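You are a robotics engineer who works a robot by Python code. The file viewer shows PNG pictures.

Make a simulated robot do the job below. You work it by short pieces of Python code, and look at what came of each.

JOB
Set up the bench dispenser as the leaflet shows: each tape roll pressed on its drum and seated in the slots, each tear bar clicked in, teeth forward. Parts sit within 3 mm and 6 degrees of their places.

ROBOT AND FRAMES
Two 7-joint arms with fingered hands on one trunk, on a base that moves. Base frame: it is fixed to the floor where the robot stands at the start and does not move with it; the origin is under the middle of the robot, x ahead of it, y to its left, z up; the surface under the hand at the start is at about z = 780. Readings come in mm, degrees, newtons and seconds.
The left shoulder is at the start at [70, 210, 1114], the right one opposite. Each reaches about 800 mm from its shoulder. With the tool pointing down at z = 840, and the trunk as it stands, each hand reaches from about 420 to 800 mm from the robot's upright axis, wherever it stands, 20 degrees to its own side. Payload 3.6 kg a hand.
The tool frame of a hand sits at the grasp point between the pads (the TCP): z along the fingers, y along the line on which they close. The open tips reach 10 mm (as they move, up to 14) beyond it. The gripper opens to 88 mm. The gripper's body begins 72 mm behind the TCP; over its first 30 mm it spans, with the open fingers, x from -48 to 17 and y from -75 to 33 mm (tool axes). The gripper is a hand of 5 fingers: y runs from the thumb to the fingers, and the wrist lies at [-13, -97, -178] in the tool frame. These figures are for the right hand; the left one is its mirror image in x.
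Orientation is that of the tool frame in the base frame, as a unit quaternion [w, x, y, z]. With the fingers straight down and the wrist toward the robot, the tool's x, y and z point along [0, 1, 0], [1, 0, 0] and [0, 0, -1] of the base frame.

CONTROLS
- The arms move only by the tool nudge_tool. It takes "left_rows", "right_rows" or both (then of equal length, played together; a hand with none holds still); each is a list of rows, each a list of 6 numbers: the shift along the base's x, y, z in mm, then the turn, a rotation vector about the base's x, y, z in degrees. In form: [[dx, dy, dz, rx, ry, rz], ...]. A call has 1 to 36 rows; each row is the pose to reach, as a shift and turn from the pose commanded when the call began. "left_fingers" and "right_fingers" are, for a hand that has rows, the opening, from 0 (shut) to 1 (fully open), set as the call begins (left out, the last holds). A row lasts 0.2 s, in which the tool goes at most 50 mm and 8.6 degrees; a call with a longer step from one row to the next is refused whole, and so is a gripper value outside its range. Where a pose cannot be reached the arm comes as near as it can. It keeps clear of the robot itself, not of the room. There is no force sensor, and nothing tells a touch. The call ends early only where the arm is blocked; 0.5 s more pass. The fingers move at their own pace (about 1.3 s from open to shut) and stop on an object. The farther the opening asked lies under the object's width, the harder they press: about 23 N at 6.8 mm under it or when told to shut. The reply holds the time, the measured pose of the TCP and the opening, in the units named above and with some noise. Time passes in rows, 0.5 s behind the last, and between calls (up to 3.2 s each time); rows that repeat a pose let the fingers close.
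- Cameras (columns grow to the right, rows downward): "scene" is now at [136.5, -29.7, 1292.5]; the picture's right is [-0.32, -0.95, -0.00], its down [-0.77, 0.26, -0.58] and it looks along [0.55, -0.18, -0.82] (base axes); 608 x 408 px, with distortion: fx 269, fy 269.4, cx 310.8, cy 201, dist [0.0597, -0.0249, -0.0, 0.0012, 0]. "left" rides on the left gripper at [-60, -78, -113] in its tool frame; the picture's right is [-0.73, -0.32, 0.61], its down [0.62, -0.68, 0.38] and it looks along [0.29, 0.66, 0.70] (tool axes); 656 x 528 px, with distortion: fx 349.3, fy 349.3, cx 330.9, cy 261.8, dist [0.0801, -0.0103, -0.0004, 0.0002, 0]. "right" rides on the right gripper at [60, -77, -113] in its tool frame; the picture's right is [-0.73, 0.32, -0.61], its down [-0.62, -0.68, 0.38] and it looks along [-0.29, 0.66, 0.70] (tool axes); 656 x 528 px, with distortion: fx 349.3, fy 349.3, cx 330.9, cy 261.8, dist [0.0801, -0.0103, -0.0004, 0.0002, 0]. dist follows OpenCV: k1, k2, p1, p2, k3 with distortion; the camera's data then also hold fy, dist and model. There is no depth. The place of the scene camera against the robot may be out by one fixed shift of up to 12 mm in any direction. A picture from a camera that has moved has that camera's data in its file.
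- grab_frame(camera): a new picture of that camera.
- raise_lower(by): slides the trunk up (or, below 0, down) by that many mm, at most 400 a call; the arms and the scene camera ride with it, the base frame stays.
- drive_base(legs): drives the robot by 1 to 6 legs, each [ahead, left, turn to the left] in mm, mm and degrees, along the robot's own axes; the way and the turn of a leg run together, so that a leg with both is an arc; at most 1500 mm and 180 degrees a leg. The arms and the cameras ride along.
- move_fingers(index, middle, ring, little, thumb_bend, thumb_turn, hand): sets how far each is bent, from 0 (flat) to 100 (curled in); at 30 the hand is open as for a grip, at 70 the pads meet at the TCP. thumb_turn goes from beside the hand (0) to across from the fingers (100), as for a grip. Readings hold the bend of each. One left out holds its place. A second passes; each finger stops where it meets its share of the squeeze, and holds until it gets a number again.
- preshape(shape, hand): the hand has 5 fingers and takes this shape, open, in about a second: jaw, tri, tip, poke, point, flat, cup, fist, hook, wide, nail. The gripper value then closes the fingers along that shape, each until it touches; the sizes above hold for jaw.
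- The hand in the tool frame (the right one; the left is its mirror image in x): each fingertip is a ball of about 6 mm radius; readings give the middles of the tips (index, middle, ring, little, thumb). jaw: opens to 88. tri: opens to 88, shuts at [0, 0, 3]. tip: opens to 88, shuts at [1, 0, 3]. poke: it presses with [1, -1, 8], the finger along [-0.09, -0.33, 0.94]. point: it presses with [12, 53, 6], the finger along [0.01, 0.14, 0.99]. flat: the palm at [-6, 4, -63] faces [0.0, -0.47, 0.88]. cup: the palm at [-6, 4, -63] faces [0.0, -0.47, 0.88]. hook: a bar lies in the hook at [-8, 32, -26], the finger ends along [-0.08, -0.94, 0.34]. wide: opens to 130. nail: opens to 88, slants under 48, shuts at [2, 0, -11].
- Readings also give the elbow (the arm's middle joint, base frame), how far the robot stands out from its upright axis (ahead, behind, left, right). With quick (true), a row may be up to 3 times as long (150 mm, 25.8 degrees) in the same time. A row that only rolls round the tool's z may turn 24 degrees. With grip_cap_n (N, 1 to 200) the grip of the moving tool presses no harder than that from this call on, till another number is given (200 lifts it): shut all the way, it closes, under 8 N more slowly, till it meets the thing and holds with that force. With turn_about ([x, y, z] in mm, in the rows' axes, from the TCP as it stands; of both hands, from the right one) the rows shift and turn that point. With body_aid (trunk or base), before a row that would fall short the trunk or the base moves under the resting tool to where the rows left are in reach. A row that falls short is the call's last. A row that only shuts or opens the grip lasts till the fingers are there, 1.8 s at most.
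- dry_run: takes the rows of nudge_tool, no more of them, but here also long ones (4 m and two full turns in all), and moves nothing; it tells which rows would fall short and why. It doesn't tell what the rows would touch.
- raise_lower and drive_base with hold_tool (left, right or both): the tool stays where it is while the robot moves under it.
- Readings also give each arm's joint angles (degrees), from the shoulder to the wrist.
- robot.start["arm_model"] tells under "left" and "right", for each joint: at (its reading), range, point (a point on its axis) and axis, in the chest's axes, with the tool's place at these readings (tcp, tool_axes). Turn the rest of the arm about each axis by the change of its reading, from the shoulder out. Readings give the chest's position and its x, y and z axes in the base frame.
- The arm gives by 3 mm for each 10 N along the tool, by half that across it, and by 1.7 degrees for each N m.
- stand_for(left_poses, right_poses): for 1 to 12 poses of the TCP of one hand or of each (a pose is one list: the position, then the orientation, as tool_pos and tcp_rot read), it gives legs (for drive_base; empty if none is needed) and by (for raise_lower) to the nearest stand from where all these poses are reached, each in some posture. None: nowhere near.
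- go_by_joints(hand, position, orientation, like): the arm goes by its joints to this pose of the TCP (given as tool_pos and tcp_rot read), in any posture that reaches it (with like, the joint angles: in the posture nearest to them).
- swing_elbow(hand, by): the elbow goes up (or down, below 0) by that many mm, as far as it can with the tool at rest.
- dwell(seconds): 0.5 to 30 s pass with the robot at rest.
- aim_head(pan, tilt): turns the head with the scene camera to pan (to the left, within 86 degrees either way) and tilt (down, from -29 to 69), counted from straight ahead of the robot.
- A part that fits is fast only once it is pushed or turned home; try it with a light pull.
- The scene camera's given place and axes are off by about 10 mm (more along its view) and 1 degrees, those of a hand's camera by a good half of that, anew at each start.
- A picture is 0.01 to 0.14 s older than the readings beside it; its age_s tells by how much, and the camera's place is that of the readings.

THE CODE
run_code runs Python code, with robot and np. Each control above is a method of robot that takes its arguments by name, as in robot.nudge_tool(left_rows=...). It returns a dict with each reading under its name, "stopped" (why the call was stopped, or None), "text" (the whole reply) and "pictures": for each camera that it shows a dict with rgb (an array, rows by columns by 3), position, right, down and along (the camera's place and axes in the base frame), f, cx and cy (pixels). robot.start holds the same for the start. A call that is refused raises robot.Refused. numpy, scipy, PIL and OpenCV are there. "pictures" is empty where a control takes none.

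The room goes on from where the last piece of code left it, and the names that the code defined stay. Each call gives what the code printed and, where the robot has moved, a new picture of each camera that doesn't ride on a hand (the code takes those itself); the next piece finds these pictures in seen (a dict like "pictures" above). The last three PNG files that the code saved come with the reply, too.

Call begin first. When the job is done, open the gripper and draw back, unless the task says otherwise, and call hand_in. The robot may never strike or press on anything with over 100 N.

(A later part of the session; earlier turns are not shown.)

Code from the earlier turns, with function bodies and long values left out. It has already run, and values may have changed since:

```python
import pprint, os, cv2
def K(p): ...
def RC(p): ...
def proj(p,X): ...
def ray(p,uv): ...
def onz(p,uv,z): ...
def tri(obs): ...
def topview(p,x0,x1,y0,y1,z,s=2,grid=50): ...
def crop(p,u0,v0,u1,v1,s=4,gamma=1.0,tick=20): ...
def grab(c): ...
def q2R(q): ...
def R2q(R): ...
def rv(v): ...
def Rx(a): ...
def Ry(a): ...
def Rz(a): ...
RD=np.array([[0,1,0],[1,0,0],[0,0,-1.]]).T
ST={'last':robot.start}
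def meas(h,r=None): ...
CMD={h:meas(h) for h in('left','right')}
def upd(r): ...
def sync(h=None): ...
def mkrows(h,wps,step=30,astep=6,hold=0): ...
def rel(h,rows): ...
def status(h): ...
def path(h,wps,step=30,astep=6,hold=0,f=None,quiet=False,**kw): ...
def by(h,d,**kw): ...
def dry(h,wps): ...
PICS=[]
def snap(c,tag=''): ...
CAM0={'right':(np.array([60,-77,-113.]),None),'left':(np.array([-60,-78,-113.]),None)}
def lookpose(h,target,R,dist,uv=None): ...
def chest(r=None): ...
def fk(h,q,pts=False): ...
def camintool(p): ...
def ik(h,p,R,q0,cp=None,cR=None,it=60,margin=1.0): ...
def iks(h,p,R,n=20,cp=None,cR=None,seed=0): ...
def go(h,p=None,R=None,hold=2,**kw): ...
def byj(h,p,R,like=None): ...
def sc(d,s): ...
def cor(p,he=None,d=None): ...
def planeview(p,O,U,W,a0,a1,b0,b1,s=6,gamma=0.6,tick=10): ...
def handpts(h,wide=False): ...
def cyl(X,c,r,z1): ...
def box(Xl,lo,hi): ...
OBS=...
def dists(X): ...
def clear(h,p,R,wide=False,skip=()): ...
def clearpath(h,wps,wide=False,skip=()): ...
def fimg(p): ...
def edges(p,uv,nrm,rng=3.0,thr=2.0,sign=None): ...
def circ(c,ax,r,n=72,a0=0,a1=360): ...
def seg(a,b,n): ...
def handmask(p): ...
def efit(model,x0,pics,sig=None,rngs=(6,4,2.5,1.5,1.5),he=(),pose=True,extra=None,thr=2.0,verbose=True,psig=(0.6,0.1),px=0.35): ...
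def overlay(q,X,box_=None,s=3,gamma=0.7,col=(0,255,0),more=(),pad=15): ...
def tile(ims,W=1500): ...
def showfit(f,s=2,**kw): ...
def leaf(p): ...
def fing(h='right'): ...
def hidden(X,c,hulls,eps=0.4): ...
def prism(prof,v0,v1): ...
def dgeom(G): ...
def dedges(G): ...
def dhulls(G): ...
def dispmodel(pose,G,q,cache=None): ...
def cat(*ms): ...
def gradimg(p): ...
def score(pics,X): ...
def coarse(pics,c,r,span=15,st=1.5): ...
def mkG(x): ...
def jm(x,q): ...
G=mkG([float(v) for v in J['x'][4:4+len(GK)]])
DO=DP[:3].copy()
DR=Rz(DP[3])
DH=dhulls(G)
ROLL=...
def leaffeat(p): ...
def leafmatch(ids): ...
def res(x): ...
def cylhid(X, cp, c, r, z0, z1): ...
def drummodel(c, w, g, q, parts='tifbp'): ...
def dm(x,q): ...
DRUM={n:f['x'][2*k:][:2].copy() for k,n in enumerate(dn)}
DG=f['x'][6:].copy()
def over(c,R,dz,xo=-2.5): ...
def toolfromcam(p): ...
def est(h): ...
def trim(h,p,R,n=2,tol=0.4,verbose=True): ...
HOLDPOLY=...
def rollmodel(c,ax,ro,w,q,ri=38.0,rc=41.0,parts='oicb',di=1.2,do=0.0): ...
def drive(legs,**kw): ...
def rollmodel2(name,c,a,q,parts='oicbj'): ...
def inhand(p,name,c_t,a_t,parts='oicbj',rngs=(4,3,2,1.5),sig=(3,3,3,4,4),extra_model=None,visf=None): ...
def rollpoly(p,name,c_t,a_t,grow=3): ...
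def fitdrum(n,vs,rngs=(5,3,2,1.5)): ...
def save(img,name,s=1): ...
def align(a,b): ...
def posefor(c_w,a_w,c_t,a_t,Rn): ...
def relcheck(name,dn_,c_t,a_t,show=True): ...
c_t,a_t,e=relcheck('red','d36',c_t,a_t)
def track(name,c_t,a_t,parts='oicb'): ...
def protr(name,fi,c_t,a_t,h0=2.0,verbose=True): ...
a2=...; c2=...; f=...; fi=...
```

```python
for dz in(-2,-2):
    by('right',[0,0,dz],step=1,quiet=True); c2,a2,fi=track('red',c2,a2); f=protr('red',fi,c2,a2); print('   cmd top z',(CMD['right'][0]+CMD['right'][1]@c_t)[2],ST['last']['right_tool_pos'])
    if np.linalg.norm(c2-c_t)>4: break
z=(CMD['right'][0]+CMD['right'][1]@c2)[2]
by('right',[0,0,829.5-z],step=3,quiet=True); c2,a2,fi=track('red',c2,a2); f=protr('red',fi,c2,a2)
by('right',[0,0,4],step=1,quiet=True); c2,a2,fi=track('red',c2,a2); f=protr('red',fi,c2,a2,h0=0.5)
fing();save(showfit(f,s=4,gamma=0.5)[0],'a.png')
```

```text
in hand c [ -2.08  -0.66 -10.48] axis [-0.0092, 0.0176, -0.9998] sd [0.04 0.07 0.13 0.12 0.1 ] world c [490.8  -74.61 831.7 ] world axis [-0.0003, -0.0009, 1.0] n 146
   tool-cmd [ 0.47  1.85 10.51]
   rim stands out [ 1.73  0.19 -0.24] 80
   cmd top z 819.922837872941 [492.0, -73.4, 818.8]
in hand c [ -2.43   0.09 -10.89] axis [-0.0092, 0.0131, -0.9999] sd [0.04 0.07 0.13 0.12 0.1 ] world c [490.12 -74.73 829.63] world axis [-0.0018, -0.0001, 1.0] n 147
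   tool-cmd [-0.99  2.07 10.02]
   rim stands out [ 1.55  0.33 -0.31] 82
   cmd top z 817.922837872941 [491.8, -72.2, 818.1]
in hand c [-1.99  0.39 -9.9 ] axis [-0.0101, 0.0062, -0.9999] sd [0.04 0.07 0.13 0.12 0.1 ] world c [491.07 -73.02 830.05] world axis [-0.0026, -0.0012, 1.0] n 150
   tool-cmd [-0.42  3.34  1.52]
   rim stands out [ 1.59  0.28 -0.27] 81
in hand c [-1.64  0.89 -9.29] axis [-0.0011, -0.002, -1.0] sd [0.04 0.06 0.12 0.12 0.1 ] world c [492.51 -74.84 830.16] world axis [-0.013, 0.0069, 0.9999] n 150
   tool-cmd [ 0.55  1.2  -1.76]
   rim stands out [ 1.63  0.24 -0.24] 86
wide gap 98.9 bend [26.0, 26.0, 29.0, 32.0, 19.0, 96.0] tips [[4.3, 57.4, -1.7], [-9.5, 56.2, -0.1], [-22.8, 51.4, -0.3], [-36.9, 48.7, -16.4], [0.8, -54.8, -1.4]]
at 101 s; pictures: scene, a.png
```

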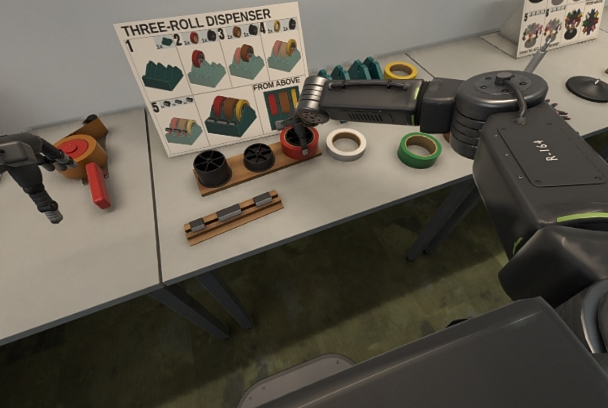

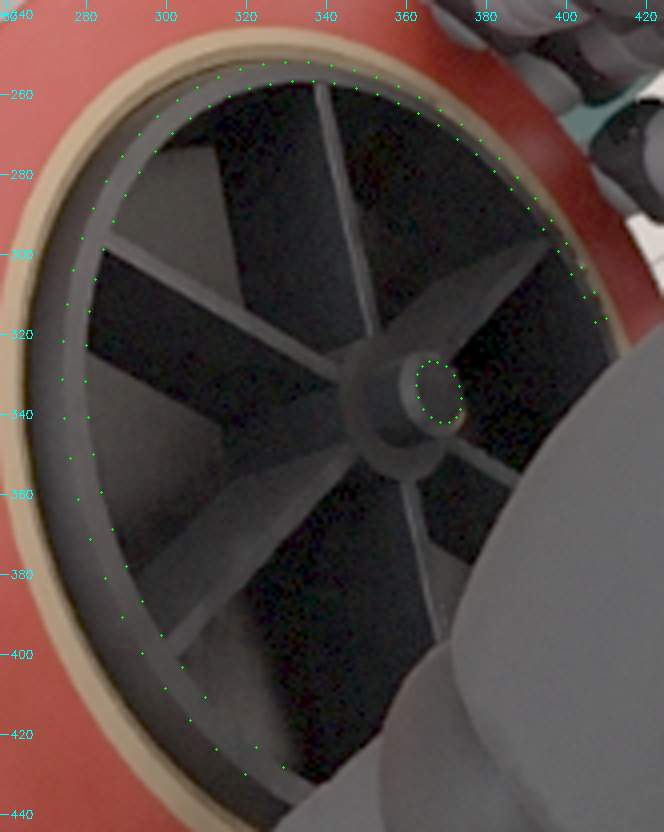

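```python
by('right',[0,0,2],step=1,quiet=True); c2,a2,fi=track('red',c2,a2); f=protr('red',fi,c2,a2,h0=0.5); print(ST['last']['right_tool_pos'])
by('right',[0,0,2],step=1,quiet=True); c2,a2,fi=track('red',c2,a2); f=protr('red',fi,c2,a2,h0=0.5); print(ST['last']['right_tool_pos'])
fing();save(crop(PICS[-1],100,180,480,528,s=2.5,gamma=0.6),'a.png')
```

```text
in hand c [-1.95  0.73 -9.28] axis [-0.0056, -0.0007, -1.0] sd [0.04 0.06 0.12 0.12 0.1 ] world c [492.51 -75.9  833.42] world axis [-0.0138, 0.0008, 0.9999] n 151
   tool-cmd [ 0.72  0.45 -0.49]
   rim stands out [ 1.64  0.21 -0.24] 89
[491.2, -73.6, 824.3]
in hand c [-2.02  0.69 -9.37] axis [0.013, 0.0014, -0.9999] sd [0.04 0.06 0.12 0.12 0.1 ] world c [491.56 -75.7  836.76] world axis [-0.0104, 0.0218, 0.9997] n 151
   tool-cmd [-0.2   0.7   0.76]
   rim stands out [ 1.57  0.26 -0.26] 87
[492.0, -72.7, 826.9]
wide gap 98.8 bend [25.0, 26.0, 29.0, 32.0, 15.0, 97.0] tips [[4.3, 57.4, -1.7], [-9.0, 55.9, -0.1], [-22.8, 51.4, -0.3], [-36.9, 48.7, -16.4], [0.6, -56.2, -2.4]]
at 103 s; pictures: scene, a.png
```

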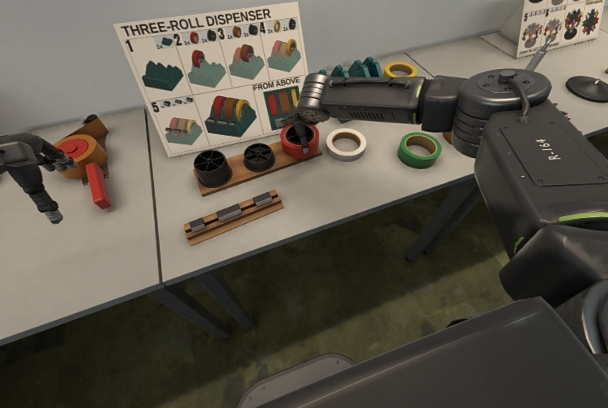

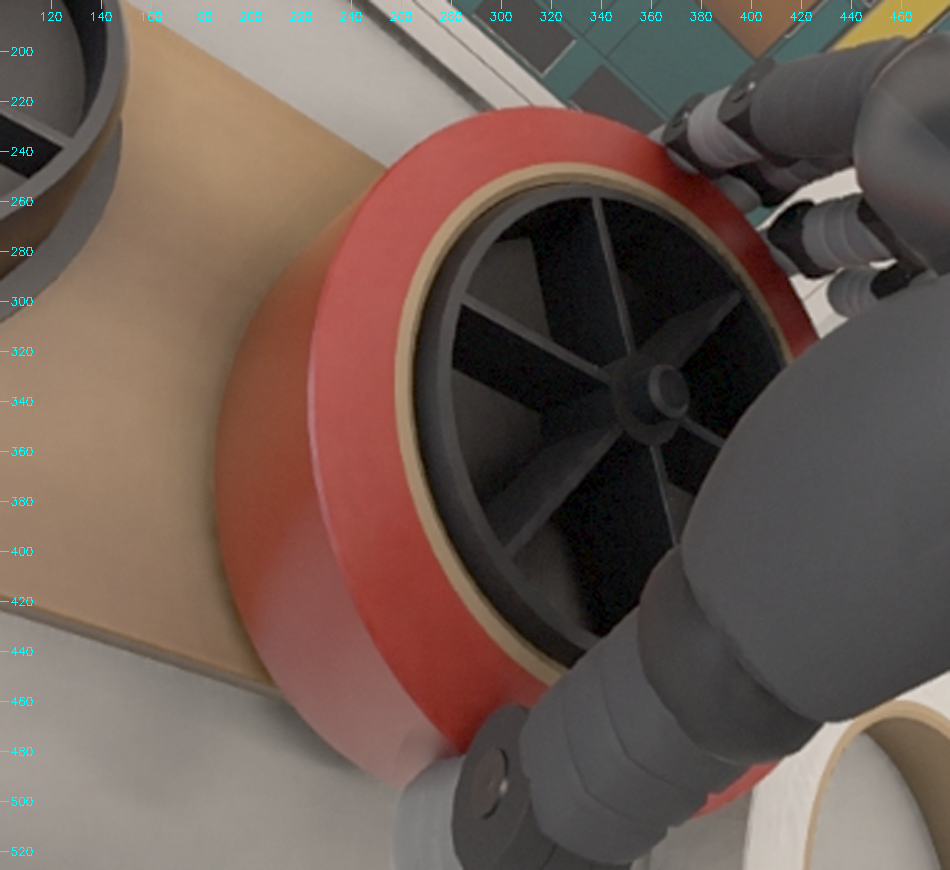

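```python
by('right',[-0.5,0,-7.5],step=1.5,quiet=True); c2,a2,fi=track('red',c2,a2)
assert abs((toolfromcam(PICS[-1])[0]+toolfromcam(PICS[-1])[1]@c2)[2]-829.8)<2
go('right',f=0.95,hold=5); fing()
by('right',[0,0,50],step=12)
OBS.pop('red'); OBS['d36']=(tuple(DRUM['d36']),52,830)
def caps(a,b,ra,rb,n=4): return [(np.array(a)+(np.array(b)-np.array(a))*t,ra+(rb-ra)*t) for t in np.linspace(0,1,n)]
def handpts(h,wide=False):
    w={False:50,True:70}[wide] if isinstance(wide,bool) else wide/2+6; dz={50:2,70:-11}.get(w,np.interp(w,[50,58,65,70],[2,-2.5,-7,-11]))
    P=[]
    for xt,xm,dy,ddz in((5,10,0,0),(-9,-7,0,1.5),(-23,-24,0,-1.5),(-37,-39,-6,-17)):
        tip=np.array([xt,w+dy,dz+ddz]); mcp=np.array([xm,27+dy,-68+ddz*0.35]); dip=tip+[0,-(w-56)*0.35,-13]; pip=(tip+mcp)/2+[0,8-(w-58)*0.2,-1]
        P+=caps(tip,dip,6.5,7.5,2)+caps(dip,pip,7.5,8.5,3)[1:]+caps(pip,mcp,8.5,10,4)[1:]
    P+=caps((0,-w,dz),(0,-w+1+(w-58)*0.4,dz-18),6.5,8,3)+caps((0,-w+1+(w-58)*0.4,dz-18),(2,-37-(w-58)*0.4,-45),8,9,4)[1:]+caps((2,-37-(w-58)*0.4,-45),(5,-22,-78),11,14,3)
    for x in(-35,-14,7): P+=caps((x,14,-77),(x,-40,-115),13,15,5)
    P+=[((-13,-62,-135),36),((64,-86,-123),21),((-13,-97,-178),50)]
    X=np.array([p for p,_ in P],float); r=np.array([x for _,x in P],float)
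    if h=='left': X[:,0]*=-1
    return X,r
_dists=dists
def dists(X):
    d=_dists(X); Xl=(X-DO)@DR
    d['disp']=np.min([(Xl@E[:,:3].T+E[:,3]).max(1) for E in DH],axis=0)
    d['rack']=box((X-[293,235,780])@Rz(8),[0,-215,0],[60,5,34]); d['board']=box((X-[418,200,780])@Rz(7.2),[0,-325,0],[85,5,12])
    return d
def tiltpose(c_mid,psi,al,c_t=(-2,0,-4)):
    R=Rz(psi)@Rx(-al)@RD; return np.array(c_mid,float)-R@np.array(c_t,float),R
cm=np.array([*DRUM['d36'],829.6-18])
for psi in(20,35,50,65):
    p_,R_=tiltpose(cm,psi,50); o=[x for x in iks('right',p_,R_,n=30) if x[1][1]<90 and x[1][2]<0]
    print(psi,clear('right',p_,R_,True,skip=('d36',)),[(round(x[0]),x[1].round().tolist(),x[2].round().tolist()) for x in o[:2]])
```

```text
in hand c [-2.06  0.17 -9.34] axis [-0.009, 0.008, -0.9999] sd [0.04 0.06 0.12 0.12 0.09] world c [491.01 -74.72 831.  ] world axis [-0.0027, -0.0021, 1.0] n 150
   tool-cmd [0.26 1.73 2.55]
t=107.5 right pos [491.  -74.7 818.9] err [ 0.32 -0.24 -0.2 ] rot err [-0.34  0.06 -0.1 ] gap 123.8 J [83.0, 34.2, -102.0, 76.2, 54.0, -49.2, 60.1] stop None
wide gap 123.8 bend [16.0, 18.0, 15.0, 2.0, 0.0, 100.0] tips [[5.1, 67.5, -9.4], [-10.3, 68.6, -8.4], [-23.2, 67.4, -10.2], [-38.1, 63.1, -28.9], [0.5, -68.6, -9.9]]
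t=109.0 right pos [491.2 -74.2 870.2] err [0.52 0.26 1.1 ] rot err [-0.34  0.06 -0.1 ] gap 123.8 J [87.4, 36.1, -99.4, 79.8, 57.8, -54.4, 57.1] stop None
20 [('rack', (3.4, 53)), ('d24', (15.0, 6))] [(17, [32.0, -2.0, -20.0, 75.0, -34.0, -64.0, -13.0], [85.0, -85.0, 878.0]), (8, [95.0, 11.0, -139.0, 75.0, 39.0, -61.0, 64.0], [204.0, -144.0, 1127.0])]
35 [('d24', (11.9, 5)), ('board', (14.8, 0))] [(21, [27.0, -2.0, -12.0, 83.0, -20.0, -55.0, -36.0], [62.0, -90.0, 861.0]), (17, [26.0, -6.0, -7.0, 83.0, -22.0, -54.0, -41.0], [58.0, -68.0, 861.0])]
50 [('d24', (8.3, 4)), ('board', (12.2, 0))] [(31, [36.0, 26.0, -42.0, 87.0, 7.0, -50.0, -21.0], [84.0, -222.0, 906.0]), (29, [25.0, 6.0, -13.0, 87.0, 2.0, -52.0, -52.0], [55.0, -129.0, 858.0])]
65 [('d24', (4.1, 3)), ('white', (10.0, 28))] [(44, [42.0, 35.0, -51.0, 86.0, 27.0, -37.0, -34.0], [87.0, -264.0, 938.0]), (39, [34.0, 29.0, -36.0, 86.0, 28.0, -42.0, -48.0], [73.0, -237.0, 905.0])]
at 109 s; pictures: scene
```

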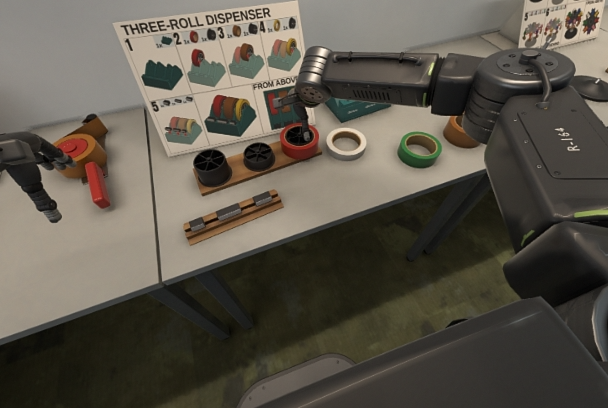

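```python
def gripgeo(al,h0,t0):
    s,c=np.sin(np.radians(al)),np.cos(np.radians(al)); a=np.array([-s,0,-c]); t=np.array([c,0,-s])
    return np.array([-1,0,-2.])-h0*a-t0*t,a,t   # tips stand h0 over the mid plane
def rolldist(name,al,h0,t0):
    r_=ROLL[name]; c,a,t=gripgeo(al,h0,t0); X,r=handpts('right',2*r_['ro']); Y=X-c; h=Y@a; rad=np.linalg.norm(Y-np.outer(h,a),axis=1)
    d1=rad-r_['ro']; d2=abs(h)-r_['w']/2; d=np.where((d1>0)&(d2>0),np.hypot(d1,d2),np.maximum(d1,d2))-r
    return d,h
VB=dgeom(G); BAY={'yellow':(VB[1]+VB[2])/2,'brown':(VB[3]+VB[4])/2,'red':(VB[5]+VB[6])/2}; WS=73.5
def seat(name,dz=0): return DO+DR@[G['us'],BAY[name],WS+dz]
def placepose(name,c_mid_t,a_t,dz,pitch=0,al=50):
    Rn=DR@Ry(-pitch)@Rx(90-al)@RD; return posefor(seat(name,dz),-DR[:,1],c_mid_t,a_t,Rn)
for h0 in(0,4,7):
    d,h=rolldist('red',50,h0,0); print(h0,'index',d[:7].round(1),'mid',d[7:14].round(1),'ring',d[14:21].round(1),'thumb',d[28:37].round(1),'palm',d[37:].min().round(1))
    c,a,t=gripgeo(50,h0,0)
    for pitch in(0,10,20):
        print('    pitch',pitch,[clear('right',*placepose('red',c,a,dz,pitch),104)[0] for dz in(0,8)])
print(BAY,seat('red'))
```

```text
0 index [-0.3 -0.4 -1.4 -0.8 -1.3  3.3  9.8] mid [-0.2 -2.  -3.9  0.6  6.4 12.5 18.7] ring [ 0.9  2.5  7.3 13.4 19.7 26.  32.4] thumb [-0.5 -1.2 -1.1 -5.6 -6.1 -1.7 -3.7  5.  15.7] palm 14.0
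    pitch 0 [('disp', (-0.7, 21)), ('disp', (3.9, 21))]
    pitch 10 [('disp', (2.0, 30)), ('disp', (6.6, 30))]
    pitch 20 [('disp', (-3.0, 31)), ('disp', (2.0, 30))]
4 index [-0.3 -0.4 -1.4 -0.7  1.2  6.6 13.2] mid [-0.2 -2.  -0.9  4.5 10.4 16.5 22.7] ring [ 1.9  6.1 11.3 17.4 23.7 30.  36.4] thumb [-0.5 -1.2 -1.1 -5.  -2.1  2.3  0.3  8.9 19.3] palm 17.6
    pitch 0 [('disp', (0.4, 27)), ('disp', (3.9, 21))]
    pitch 10 [('disp', (0.2, 30)), ('disp', (4.6, 29))]
    pitch 20 [('disp', (-3.9, 31)), ('disp', (-1.7, 30))]
7 index [-0.3 -0.4 -1.4  0.4  3.6  9.2 15.8] mid [-0.2 -1.3  1.9  7.4 13.4 19.5 25.7] ring [ 3.7  8.9 14.3 20.4 26.7 33.  39.4] thumb [-0.5 -1.2 -1.1 -2.8  0.9  5.3  3.3 11.8 22.1] palm 20.4
    pitch 0 [('disp', (0.4, 27)), ('disp', (3.1, 26))]
    pitch 10 [('disp', (0.2, 30)), ('disp', (1.6, 29))]
    pitch 20 [('disp', (-5.0, 30)), ('disp', (-1.7, 30))]
{'yellow': np.float64(28.733549702194424), 'brown': np.float64(84.6200918957383), 'red': np.float64(146.52691124815766)} [ 684.17 -245.41  853.5 ]
at 109 s; pictures: none, as the robot has not moved
```

```python
def armclear(h=None,q=None,skip=()):
    h=h or 'right'; q=ST['last'][h+'_joint angles'] if q is None else q; cp,cR=chest(); P=fk(h,q,True)[2]@cR.T+cp
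    X=np.array([P[3]+(P[5]-P[3])*t for t in np.linspace(0,1,8)]+[P[1]+(P[3]-P[1])*t for t in np.linspace(0,1,6)])
    d=dists(X); d['table']=box(X,[215,-3000,740],[1000,3000,781])
    return sorted([(k,round(float(v.min()-62))) for k,v in d.items() if k not in skip],key=lambda x:x[1])[0]
cg,ag,tg_=gripgeo(50,8,0)
pg,Rg=tiltpose(cm,45,50,cg)
w=[(CMD['right'][0]+[0,0,30],CMD['right'][1]),(pg+[-10,0,80],Rz(45)@Rx(-10)@RD),(pg+[0,0,70],Rg),(pg,Rg)]
print(pg,clearpath('right',w,True,skip=('d36',)),clear('right',pg,Rg,True,skip=('d36',)),clear('right',pg,Rg,True))
dry('right',w)
```

```text
[491.54 -75.36 817.55] ('d24', (14.8, 3), 28) [('d24', (14.8, 3)), ('board', (22.3, 0))] [('d36', (4.1, 34)), ('d24', (14.8, 3))]
every row is in reach
right fingertips at the last pose, as now bent (base frame): [[532.0, -19.0, 820.0], [540.0, -26.0, 830.0], [545.0, -31.0, 842.0], [538.0, -31.0, 865.0], [439.0, -117.0, 824.0]]
at 109 s; pictures: scene
```

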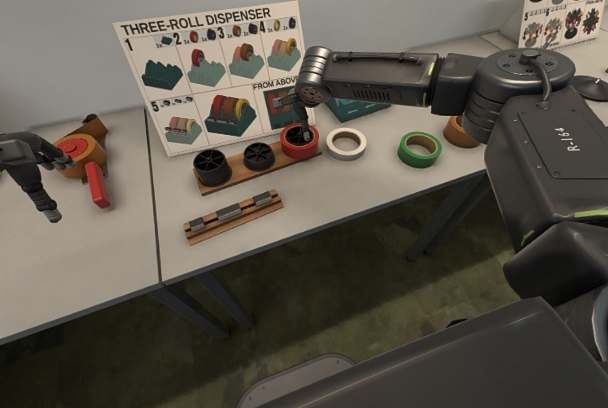

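```python
path('right',w[:3],f=1.0,hold=2); print(armclear(),ST['last']['right_elbow'])
p=snap('right','tilt over'); q=cor(p); m=rollmodel2('red',cm+[0,0,18],[0,0,1],q)
save(overlay(q,m[0][m[2]],(0,0,656,528),s=1.6),'a.png')
```

```text
t=112.7 right pos [491.9 -74.  888.6] err [0.36 1.36 1.05] rot err [ 0.08 -0.28 -0.2 ] gap 129.6 J [86.2, 38.0, -104.8, 94.8, 21.3, -54.7, 26.5] stop None
('disp', 143) [157.9, -272.4, 1099.5]
at 113 s; pictures: scene, a.png
```

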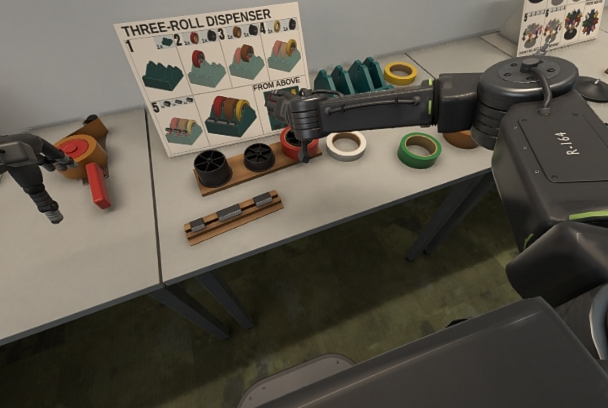

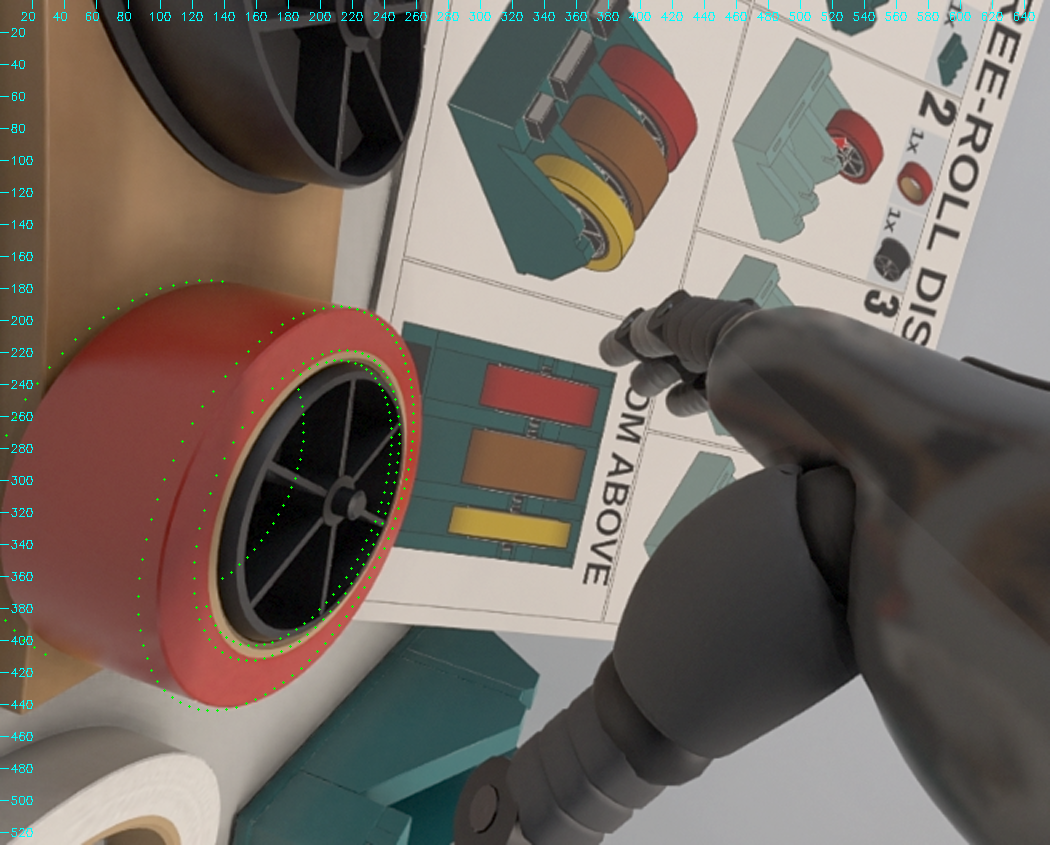

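```python
WIDEPOLY=[np.array([(370,212),(400,186),(425,176),(470,180),(520,188),(656,228),(656,528),(278,528),(285,470),(318,452),(370,400),(385,370),(410,322),(455,290),(412,262),(390,245)])]
p['poly']=WIDEPOLY
def fitroll(name,c,pics,parts='oicb',rngs=(10,6,3,2,1.5),tilt=True,pose=True):
    def mod(x,q): return rollmodel2(name,x[:3],[np.radians(x[3]),np.radians(x[4]),1],q,parts)
    return efit(mod,[*c,0,0],pics,sig=np.array([4,4,2]+[3 if tilt else 0.05]*2),rngs=rngs,pose=pose)
f=fitroll('red',cm+[0,0,18],[p],pose=False)
by('right',[0,0,-25],step=8); p2=snap('right','tilt over'); p2['poly']=WIDEPOLY
f2=fitroll('red',f['x'][:3],[p2],pose=False)
save(tile(showfit(f,s=2.5)+showfit(f2,s=2.5),1600),'a.png')
```

```text
x [492.46 -74.28 831.45  -0.05   0.04] 
sd [0.07 0.04 0.06 0.06 0.06] 
 [(215, 0.23)]
t=114.0 right pos [492.3 -74.4 862.5] err [ 0.76  0.96 -0.05] rot err [ 0.08 -0.28 -0.2 ] gap 129.6 J [84.7, 37.0, -106.9, 92.9, 18.4, -53.2, 29.6] stop None
x [491.55 -74.64 832.04   0.03   0.06] 
sd [0.07 0.04 0.05 0.06 0.06] 
 [(220, 0.29)]
at 114 s; pictures: scene, a.png
```

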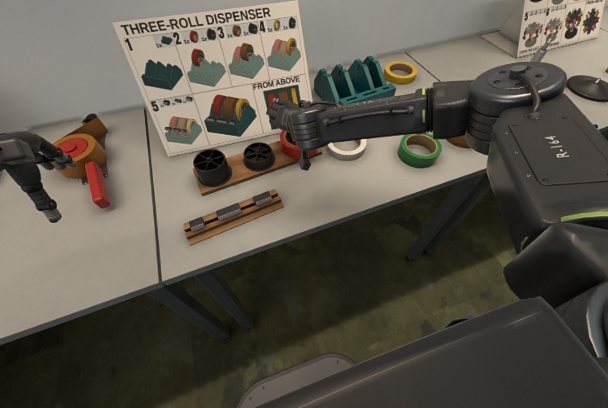

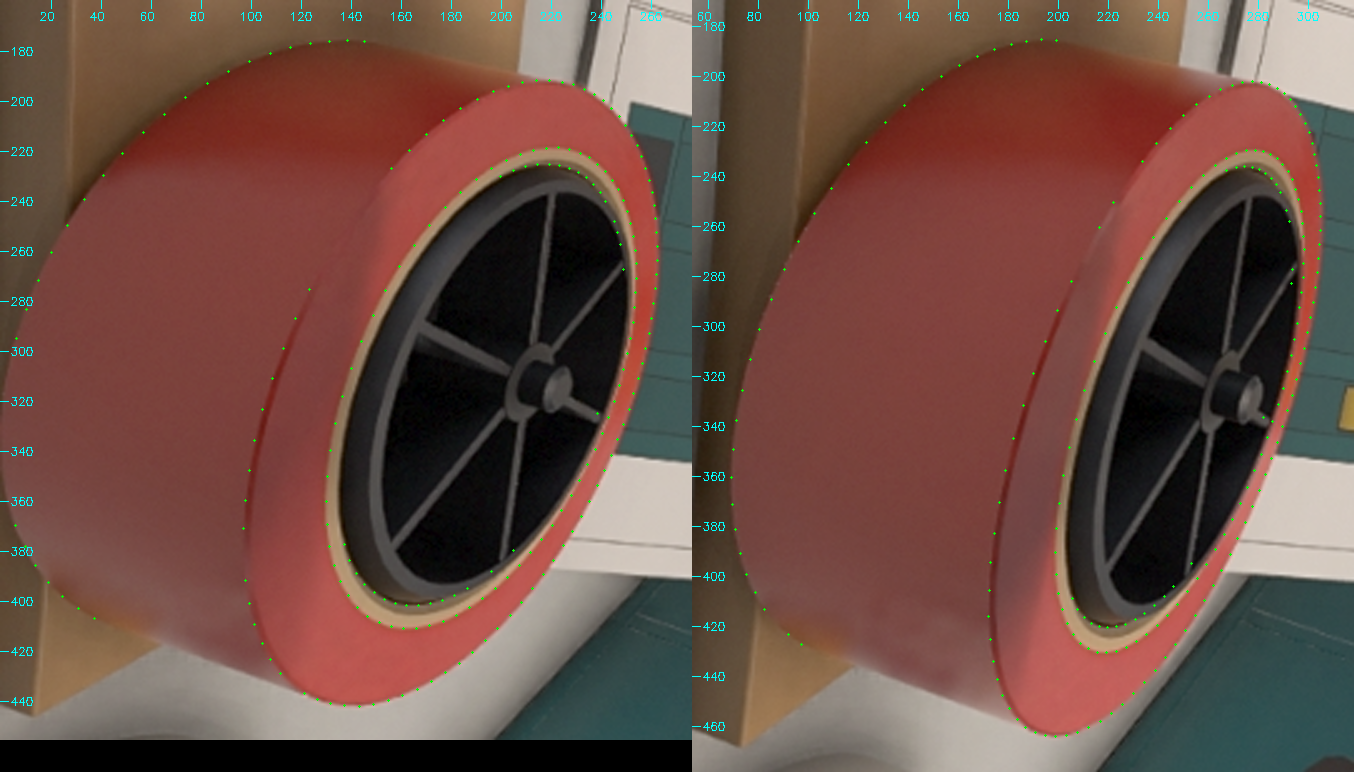

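```python
cm=np.array([491.3,-74.7,831-18.]); pg,Rg=tiltpose(cm,45,50,cg)
go('right',pg-[0.5,1.0,0.5],Rg,step=8); print(armclear())
p=snap('right','tilt open'); p['poly']=WIDEPOLY
c_t,a_t,fi=inhand(p,'red',cg+18*ag,ag,'oicb'); print('wanted',cg+18*ag,ag)
go('right',f=0.88,hold=3,quiet=True); fing()
go('right',f=0.72,hold=5); fing()
p2=snap('right','tilt held'); p2['poly']=HOLDPOLY
c_t,a_t,fi2=inhand(p2,'red',c_t,a_t,'oicb',rngs=(8,5,3,2,1.5))
save(tile(showfit(fi,s=2.5,pad=50)+showfit(fi2,s=2.5,pad=50),1800),'a.png')
```

```text
t=115.7 right pos [491.2 -74.8 818.8] err [-0.23  1.53  0.35] rot err [-0.01 -0.24 -0.24] gap 129.6 J [78.7, 35.3, -106.5, 88.6, 12.2, -51.1, 32.9] stop None
('rack', 86)
in hand c [-9.48 -0.3  -8.51] axis [-0.7587, -0.0044, -0.6514] sd [0.06 0.12 0.09 0.05 0.07] world c [489.83 -74.23 830.86] world axis [-0.0125, 0.0031, 0.9999] n 150
wanted [-8.66  0.   -8.43] [-0.77  0.   -0.64]
wide gap 107.1 bend [26.0, 25.0, 29.0, 28.0, 0.0, 100.0] tips [[4.9, 57.2, -3.1], [-9.6, 58.1, -1.2], [-22.6, 51.9, -0.6], [-36.3, 49.6, -18.1], [-0.5, -60.0, -5.0]]
t=119.8 right pos [489.2 -74.  819.9] err [-2.23  2.33  1.45] rot err [-0.36  0.13 -0.36] gap 97.6 J [79.0, 35.1, -106.6, 88.6, 12.9, -51.3, 32.5] stop None
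wide gap 97.6 bend [25.0, 26.0, 30.0, 33.0, 38.0, 97.0] tips [[4.9, 57.2, -3.1], [-9.1, 55.6, -0.2], [-22.8, 49.8, 0.2], [-35.8, 46.0, -14.6], [-0.2, -55.1, -1.5]]
in hand c [-10.89  -0.12  -4.56] axis [-0.7613, -0.0136, -0.6483] sd [0.07 0.12 0.11 0.09 0.09] world c [492.61 -76.74 829.91] world axis [-0.0125, 0.0007, 0.9999] n 121
at 120 s; pictures: scene, a.png
```

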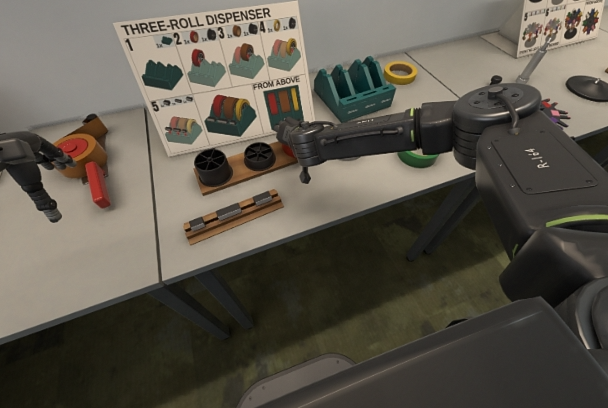

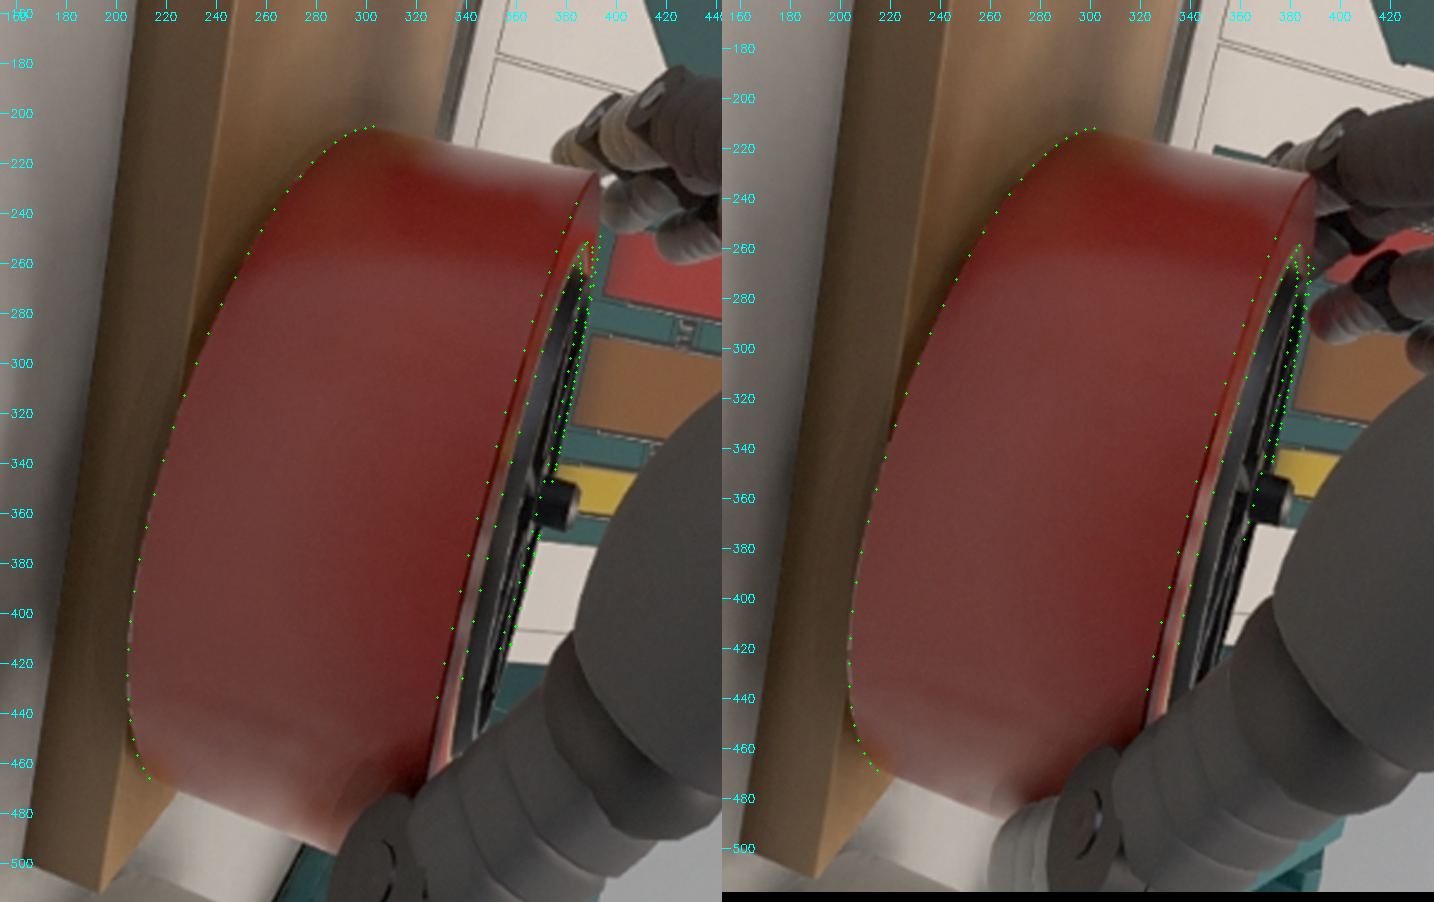

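```python
def cylsil(c,a,r,w,q,n=8):
    d=q['position']-c; d=d-a*(d@a); L=np.linalg.norm(d); e1=d/L; e2=np.cross(a,e1); cs=r/L; sn=np.sqrt(1-cs*cs); out=[]
    for s in(1,-1):
        N=cs*e1+s*sn*e2; X,T_=seg(c+r*N-a*2,c+r*N-a*(w-2),n); out.append((X,T_,np.ones(n,bool)))
    return cat(*out)
def tiltextra(name):
    def ex(c,a,q):
        r_=ROLL[name]; m=[cylsil(c,a,r_['ro'],r_['w'],q,10),cylsil(c+a*(1.65+6.08+0.5),a,4.0,7.5,q,3)]
        return cat(*m)
    return ex
def trackt(name,c_t,a_t,rngs=(5,3,2,1.5),poly=None,parts='ob'):
    p=snap('right','track'); p['poly']=poly or HOLDPOLY
    def visf(X,q):
        tp,tR=toolfromcam(p); c=tp+tR@c_t; a=tR@a_t; Y=X-c; rad=Y-np.outer(Y@a,a); d=q['position']-X
        far=((rad*d).sum(1)<-0.2*np.linalg.norm(rad,axis=1)*np.linalg.norm(d,axis=1))
        return ~far
    r=inhand(p,name,c_t,a_t,parts,rngs,extra_model=tiltextra(name),visf=visf); return r
c_t,a_t,fi=trackt('red',c_t,a_t)
by('right',[0,0,4],step=1,quiet=True); c_t,a_t,fi=trackt('red',c_t,a_t)
by('right',[0,0,6],step=1.5,quiet=True); c_t,a_t,fi=trackt('red',c_t,a_t); fing()
upd(robot.dwell(seconds=4)); c_t,a_t,fi=trackt('red',c_t,a_t); fing()
save(showfit(fi,s=2.5,pad=50)[0],'a.png')
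```

```text
in hand c [-10.7   -0.49  -5.99] axis [-0.7622, -0.0307, -0.6466] sd [0.12 0.21 0.5  0.36 0.25] world c [491.5  -76.13 830.68] world axis [-0.0234, -0.0127, 0.9996] n 54
in hand c [-9.74 -1.07 -5.29] axis [-0.7908, -0.0363, -0.611] sd [0.24 0.21 0.55 0.51 0.28] world c [493.36 -76.36 834.05] world axis [-0.0003, -0.0543, 0.9985] n 30
in hand c [-8.98 -0.87 -3.98] axis [-0.7967, -0.0113, -0.6043] sd [0.14 0.16 0.36 0.3  0.22] world c [492.77 -76.02 838.51] world axis [0.024, -0.0424, 0.9988] n 55
wide gap 97.8 bend [27.0, 27.0, 30.0, 32.0, 16.0, 97.0] tips [[6.1, 55.3, -0.6], [-8.9, 54.6, 1.5], [-22.8, 49.8, 0.2], [-36.2, 47.2, -14.6], [0.5, -55.2, -1.5]]
in hand c [-9.14 -1.56 -3.61] axis [-0.7986, -0.0164, -0.6016] sd [0.15 0.19 0.47 0.34 0.25] world c [492.65 -76.67 838.5 ] world axis [0.0227, -0.0483, 0.9986] n 54
wide gap 97.5 bend [28.0, 27.0, 30.0, 32.0, 15.0, 97.0] tips [[6.3, 54.1, -0.4], [-8.9, 54.6, 1.5], [-22.8, 49.8, 0.2], [-36.2, 47.2, -14.6], [0.4, -56.0, -1.9]]
at 127 s; pictures: scene, a.png
```

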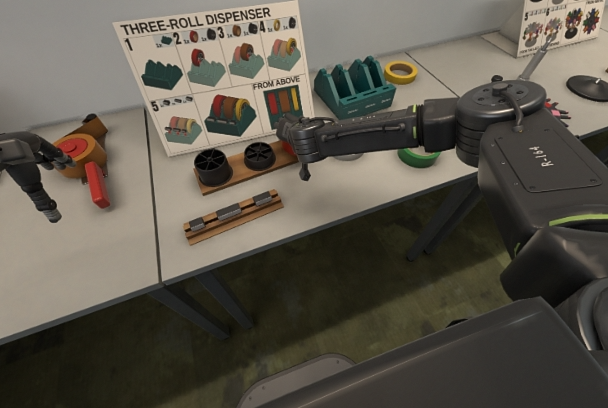

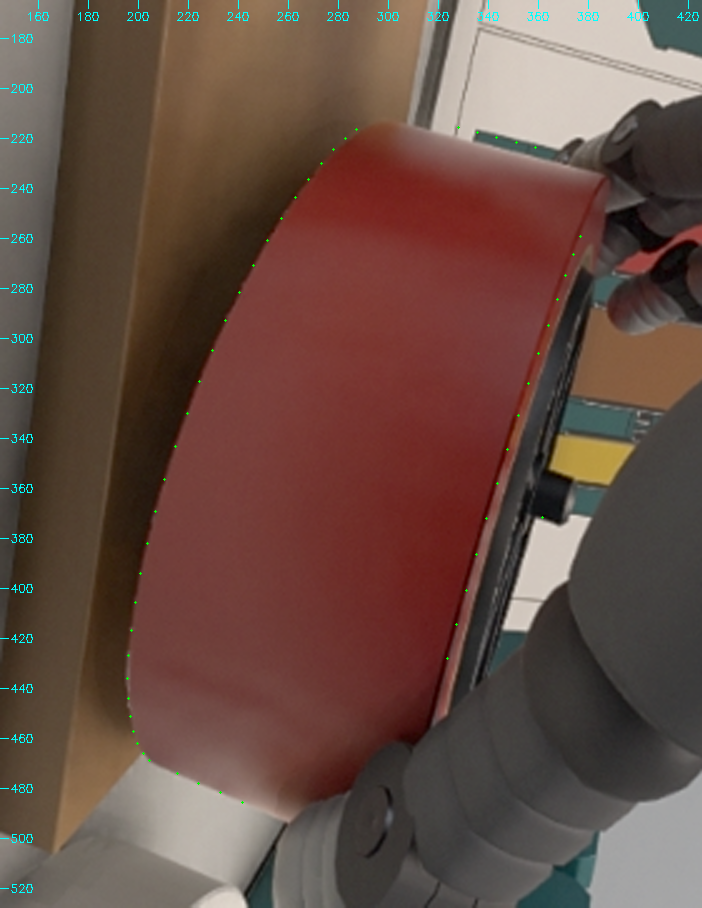

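```python
pa=PICS[-1]
upd(robot.dwell(seconds=5)); pb=snap('right'); 
def shift(pa,pb,box_):
    u0,v0,u1,v1=box_; A=cv2.cvtColor(pa['rgb'],cv2.COLOR_RGB2GRAY).astype(np.float32)[v0:v1,u0:u1]; B=cv2.cvtColor(pb['rgb'],cv2.COLOR_RGB2GRAY).astype(np.float32)[v0:v1,u0:u1]
    W=np.eye(2,3,dtype=np.float32); cv2.findTransformECC(A,B,W,cv2.MOTION_TRANSLATION); return W[:,2]
print(shift(pa,pb,(335,335,372,390)),shift(pb,PICS[-3],(335,335,372,390))); fing()
by('right',[0,0,20],step=4,quiet=True); by('right',[-40,0,70],step=10); pc=snap('right'); print(shift(pb,pc,(335,335,372,390))); fing()
save(tile([crop(pb,170,180,450,528,2.5,0.6),crop(pc,170,180,450,528,2.5,0.6)]),'a.png')
```

```text
[-0.66 -0.33] [ 1.93 -1.31]
wide gap 96.6 bend [28.0, 27.0, 30.0, 32.0, 16.0, 96.0] tips [[5.8, 53.7, -1.0], [-8.9, 54.6, 1.5], [-22.8, 49.8, 0.2], [-36.2, 47.2, -14.6], [1.4, -56.7, -1.2]]
t=136.3 right pos [452.9 -73.4 920.7] err [1.47 2.93 2.25] rot err [-0.02 -0.12 -0.17] gap 96.1 J [91.2, 43.0, -105.7, 107.0, 23.6, -61.3, 27.3] stop None
[-0.93  1.27]
wide gap 96.1 bend [26.0, 27.0, 30.0, 32.0, 17.0, 97.0] tips [[6.3, 54.5, -0.6], [-8.9, 54.6, 1.5], [-22.8, 49.8, 0.2], [-36.2, 47.2, -14.6], [1.4, -56.7, -1.2]]
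at 136 s; pictures: scene, a.png
```

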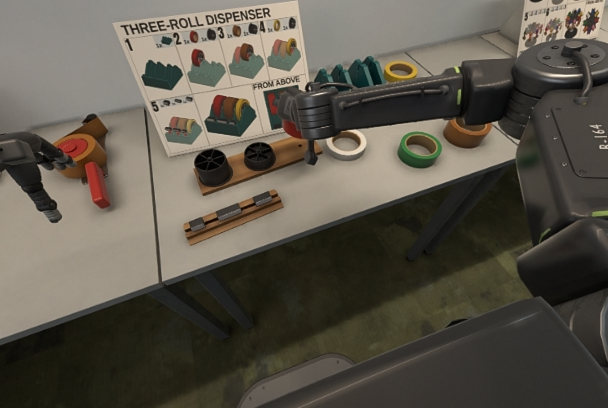

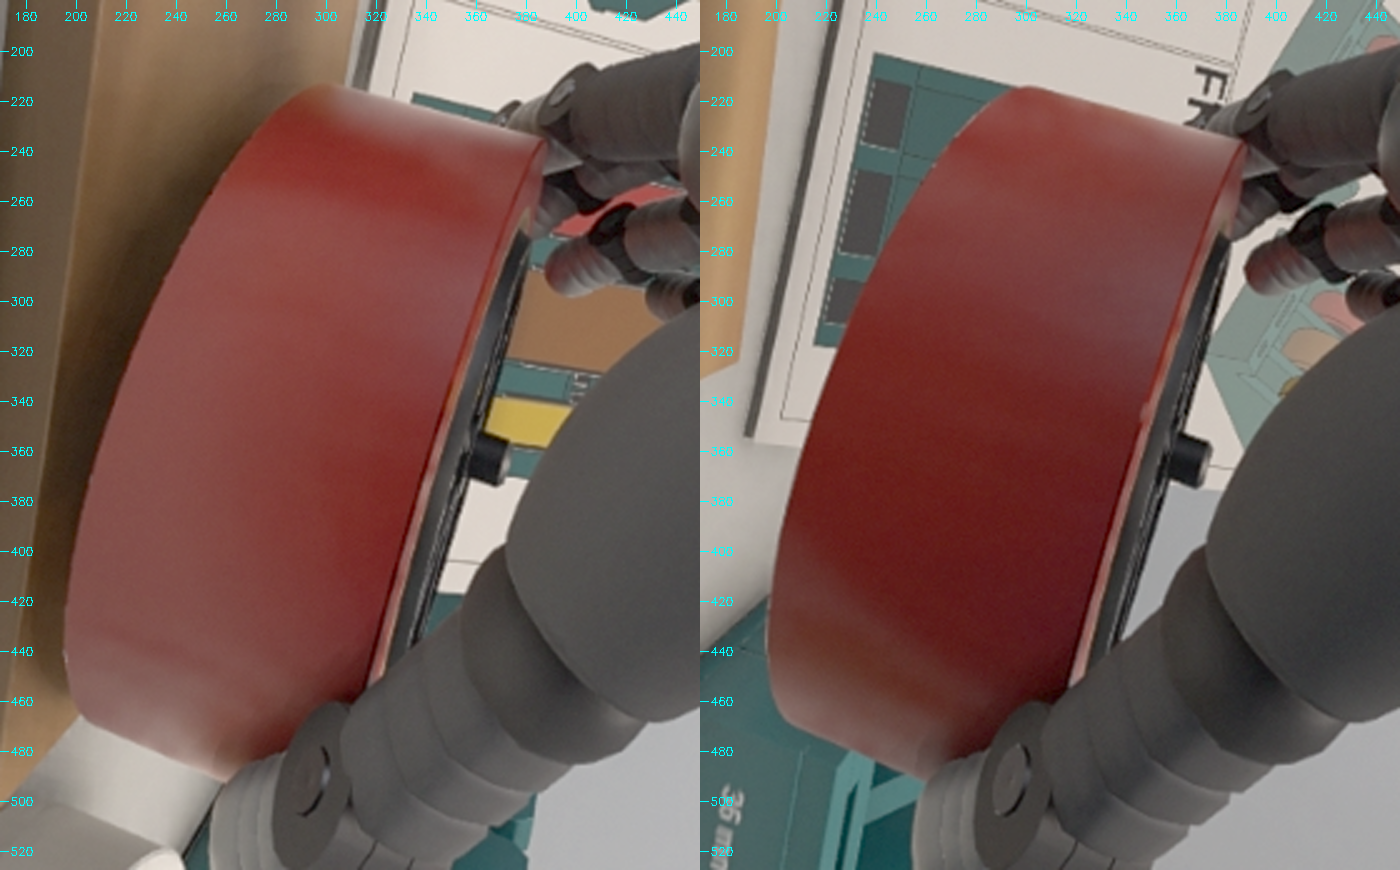

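```python
c_t,a_t,fi=trackt('red',c_t,a_t,rngs=(8,5,3,2,1.5))
def mid(name,c_t,a_t): return c_t-a_t*ROLL[name]['w']/2
pp,Rp=placepose('red',mid('red',c_t,a_t),a_t,90,5)
w=[(np.array([420,-130,935.]),Rz(25)@Rx(-5)@RD),(np.array([410,-200,950.]),Rp)]
print(clearpath('right',w,104,skip=('d36',))); r=dry('right',w)
assert 'every row' in r['text']
path('right',w,f=0.68,hold=1,step=25,astep=6); fing()
c_t,a_t,fi=trackt('red',c_t,a_t,rngs=(8,5,3,2,1.5))
save(showfit(fi,s=2.5,pad=50)[0],'a.png')
```

```text
in hand c [-9.45 -1.41 -3.17] axis [-0.7999, -0.0164, -0.6] sd [0.14 0.17 0.44 0.32 0.21] world c [454.17 -77.13 929.1 ] world axis [0.0246, -0.0522, 0.9983] n 50
('disp', (90.2, 14), 14)
every row is in reach
right fingertips at the last pose, as now bent (base frame): [[464.0, -187.0, 959.0], [466.0, -197.0, 949.0], [464.0, -210.0, 941.0], [463.0, -229.0, 945.0], [355.0, -207.0, 947.0]]
t=140.9 right pos [ 410.3 -196.2  948.7] err [ 0.3  3.8 -1.3] rot err [-0.13 -0.25 -0.17] gap 94.8 J [76.1, 69.6, -80.4, 86.5, 120.4, -40.7, 2.2] stop None
wide gap 94.8 bend [28.0, 26.0, 30.0, 32.0, 37.0, 97.0] tips [[5.1, 54.1, -1.1], [-9.6, 55.9, 0.8], [-22.8, 49.8, 0.2], [-36.2, 47.2, -14.6], [-0.4, -53.5, 0.4]]
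in hand c [-11.05   0.66   0.79] axis [-0.7901, -0.0117, -0.6129] sd [0.1  0.15 0.4  0.28 0.19] world c [ 412.16 -204.79  942.29] world axis [0.1289, -0.9915, 0.017] n 64
at 141 s; pictures: scene, a.png
```

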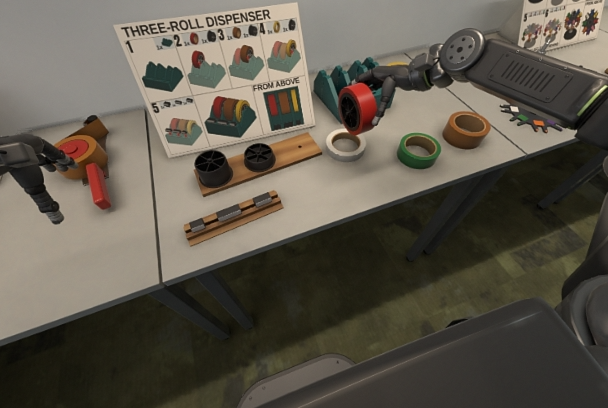

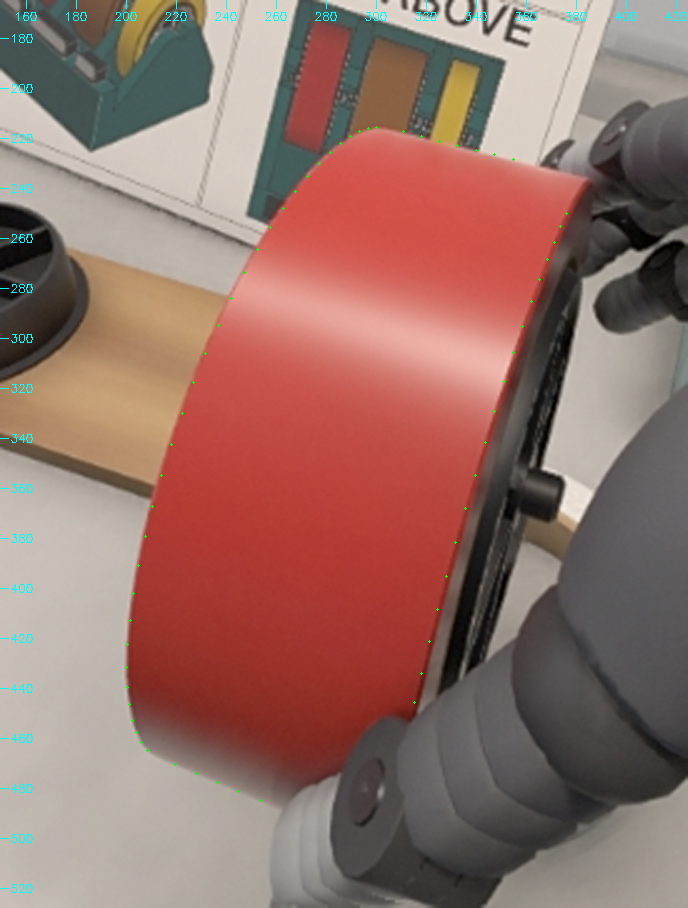

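```python
pa=PICS[-1]; upd(robot.dwell(seconds=2)); c2,a2,fi=trackt('red',c_t,a_t); print(c2-c_t,shift(pa,PICS[-1],(335,335,372,390))); fing(); print(ST['last']['time'])
```

```text
in hand c [-11.05   0.69   0.9 ] axis [-0.7907, -0.011, -0.6121] sd [0.1  0.14 0.38 0.27 0.19] world c [ 411.99 -204.71  942.2 ] world axis [0.1299, -0.9914, 0.016] n 69
[0.   0.03 0.12] [ 0.02 -0.02]
wide gap 94.8 bend [28.0, 26.0, 30.0, 32.0, 37.0, 97.0] tips [[5.1, 54.1, -1.1], [-9.6, 55.9, 0.8], [-22.8, 49.8, 0.2], [-36.2, 47.2, -14.6], [-0.4, -53.5, 0.4]]
142.9
at 143 s; pictures: scene
```

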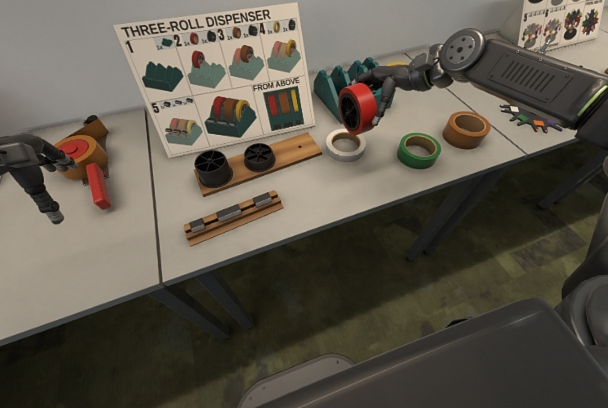

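```python
c_t,a_t=c2,a2
drive([[0,-166,0],[171,0,0]]); fing()
c_t,a_t,fi=trackt('red',c_t,a_t)
OBS['d36']=(tuple(DRUM['d36']),5,780)
pp,Rp=placepose('red',mid('red',c_t,a_t),a_t,90,5)
print(pp,clearpath('right',[(pp,Rp)],104)); dry('right',[(pp,Rp),(pp-[0,0,85],Rp)])
Rl=Rz(-45)@Ry(-25)@RD; pl=lookpose('left',seat('red',25)+[0,15,0],Rl,235,(480,220)); print(pl,pl+Rl@CAM0['left'][0],clearpath('left',[(pl,Rl)])); dry('left',[(pl,Rl)])
```

```text
base [-171.2  105.7    0.1] -> [  2.5 -64.7  -0.3] None
wide gap 94.8 bend [28.0, 26.0, 30.0, 32.0, 36.0, 97.0] tips [[5.8, 53.9, -1.0], [-9.6, 55.9, 0.8], [-22.8, 49.8, 0.2], [-36.2, 47.2, -14.6], [-0.4, -53.5, 0.4]]
in hand c [-11.01   1.08   1.9 ] axis [-0.7939, -0.0059, -0.6081] sd [0.1  0.14 0.37 0.27 0.18] world c [ 587.14 -371.08  941.07] world axis [0.1348, -0.9908, 0.0108] n 57
[ 683.7  -255.98  951.57] ('disp', (63.4, 14), 0)
every row is in reach
right fingertips at the last pose, as now bent (base frame): [[736.0, -245.0, 877.0], [740.0, -256.0, 866.0], [737.0, -268.0, 858.0], [736.0, -287.0, 862.0], [630.0, -264.0, 863.0]]
[ 684.63 -115.59  929.87] [ 557.56  -74.97 1001.11] ('leaf', (-53.8, 21), 22)
every row is in reach
left fingertips at the last pose, as now bent (base frame): [[711.0, -152.0, 949.0], [722.0, -143.0, 949.0], [731.0, -132.0, 952.0], [734.0, -117.0, 965.0], [651.0, -84.0, 908.0]]
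at 146 s; pictures: scene
```

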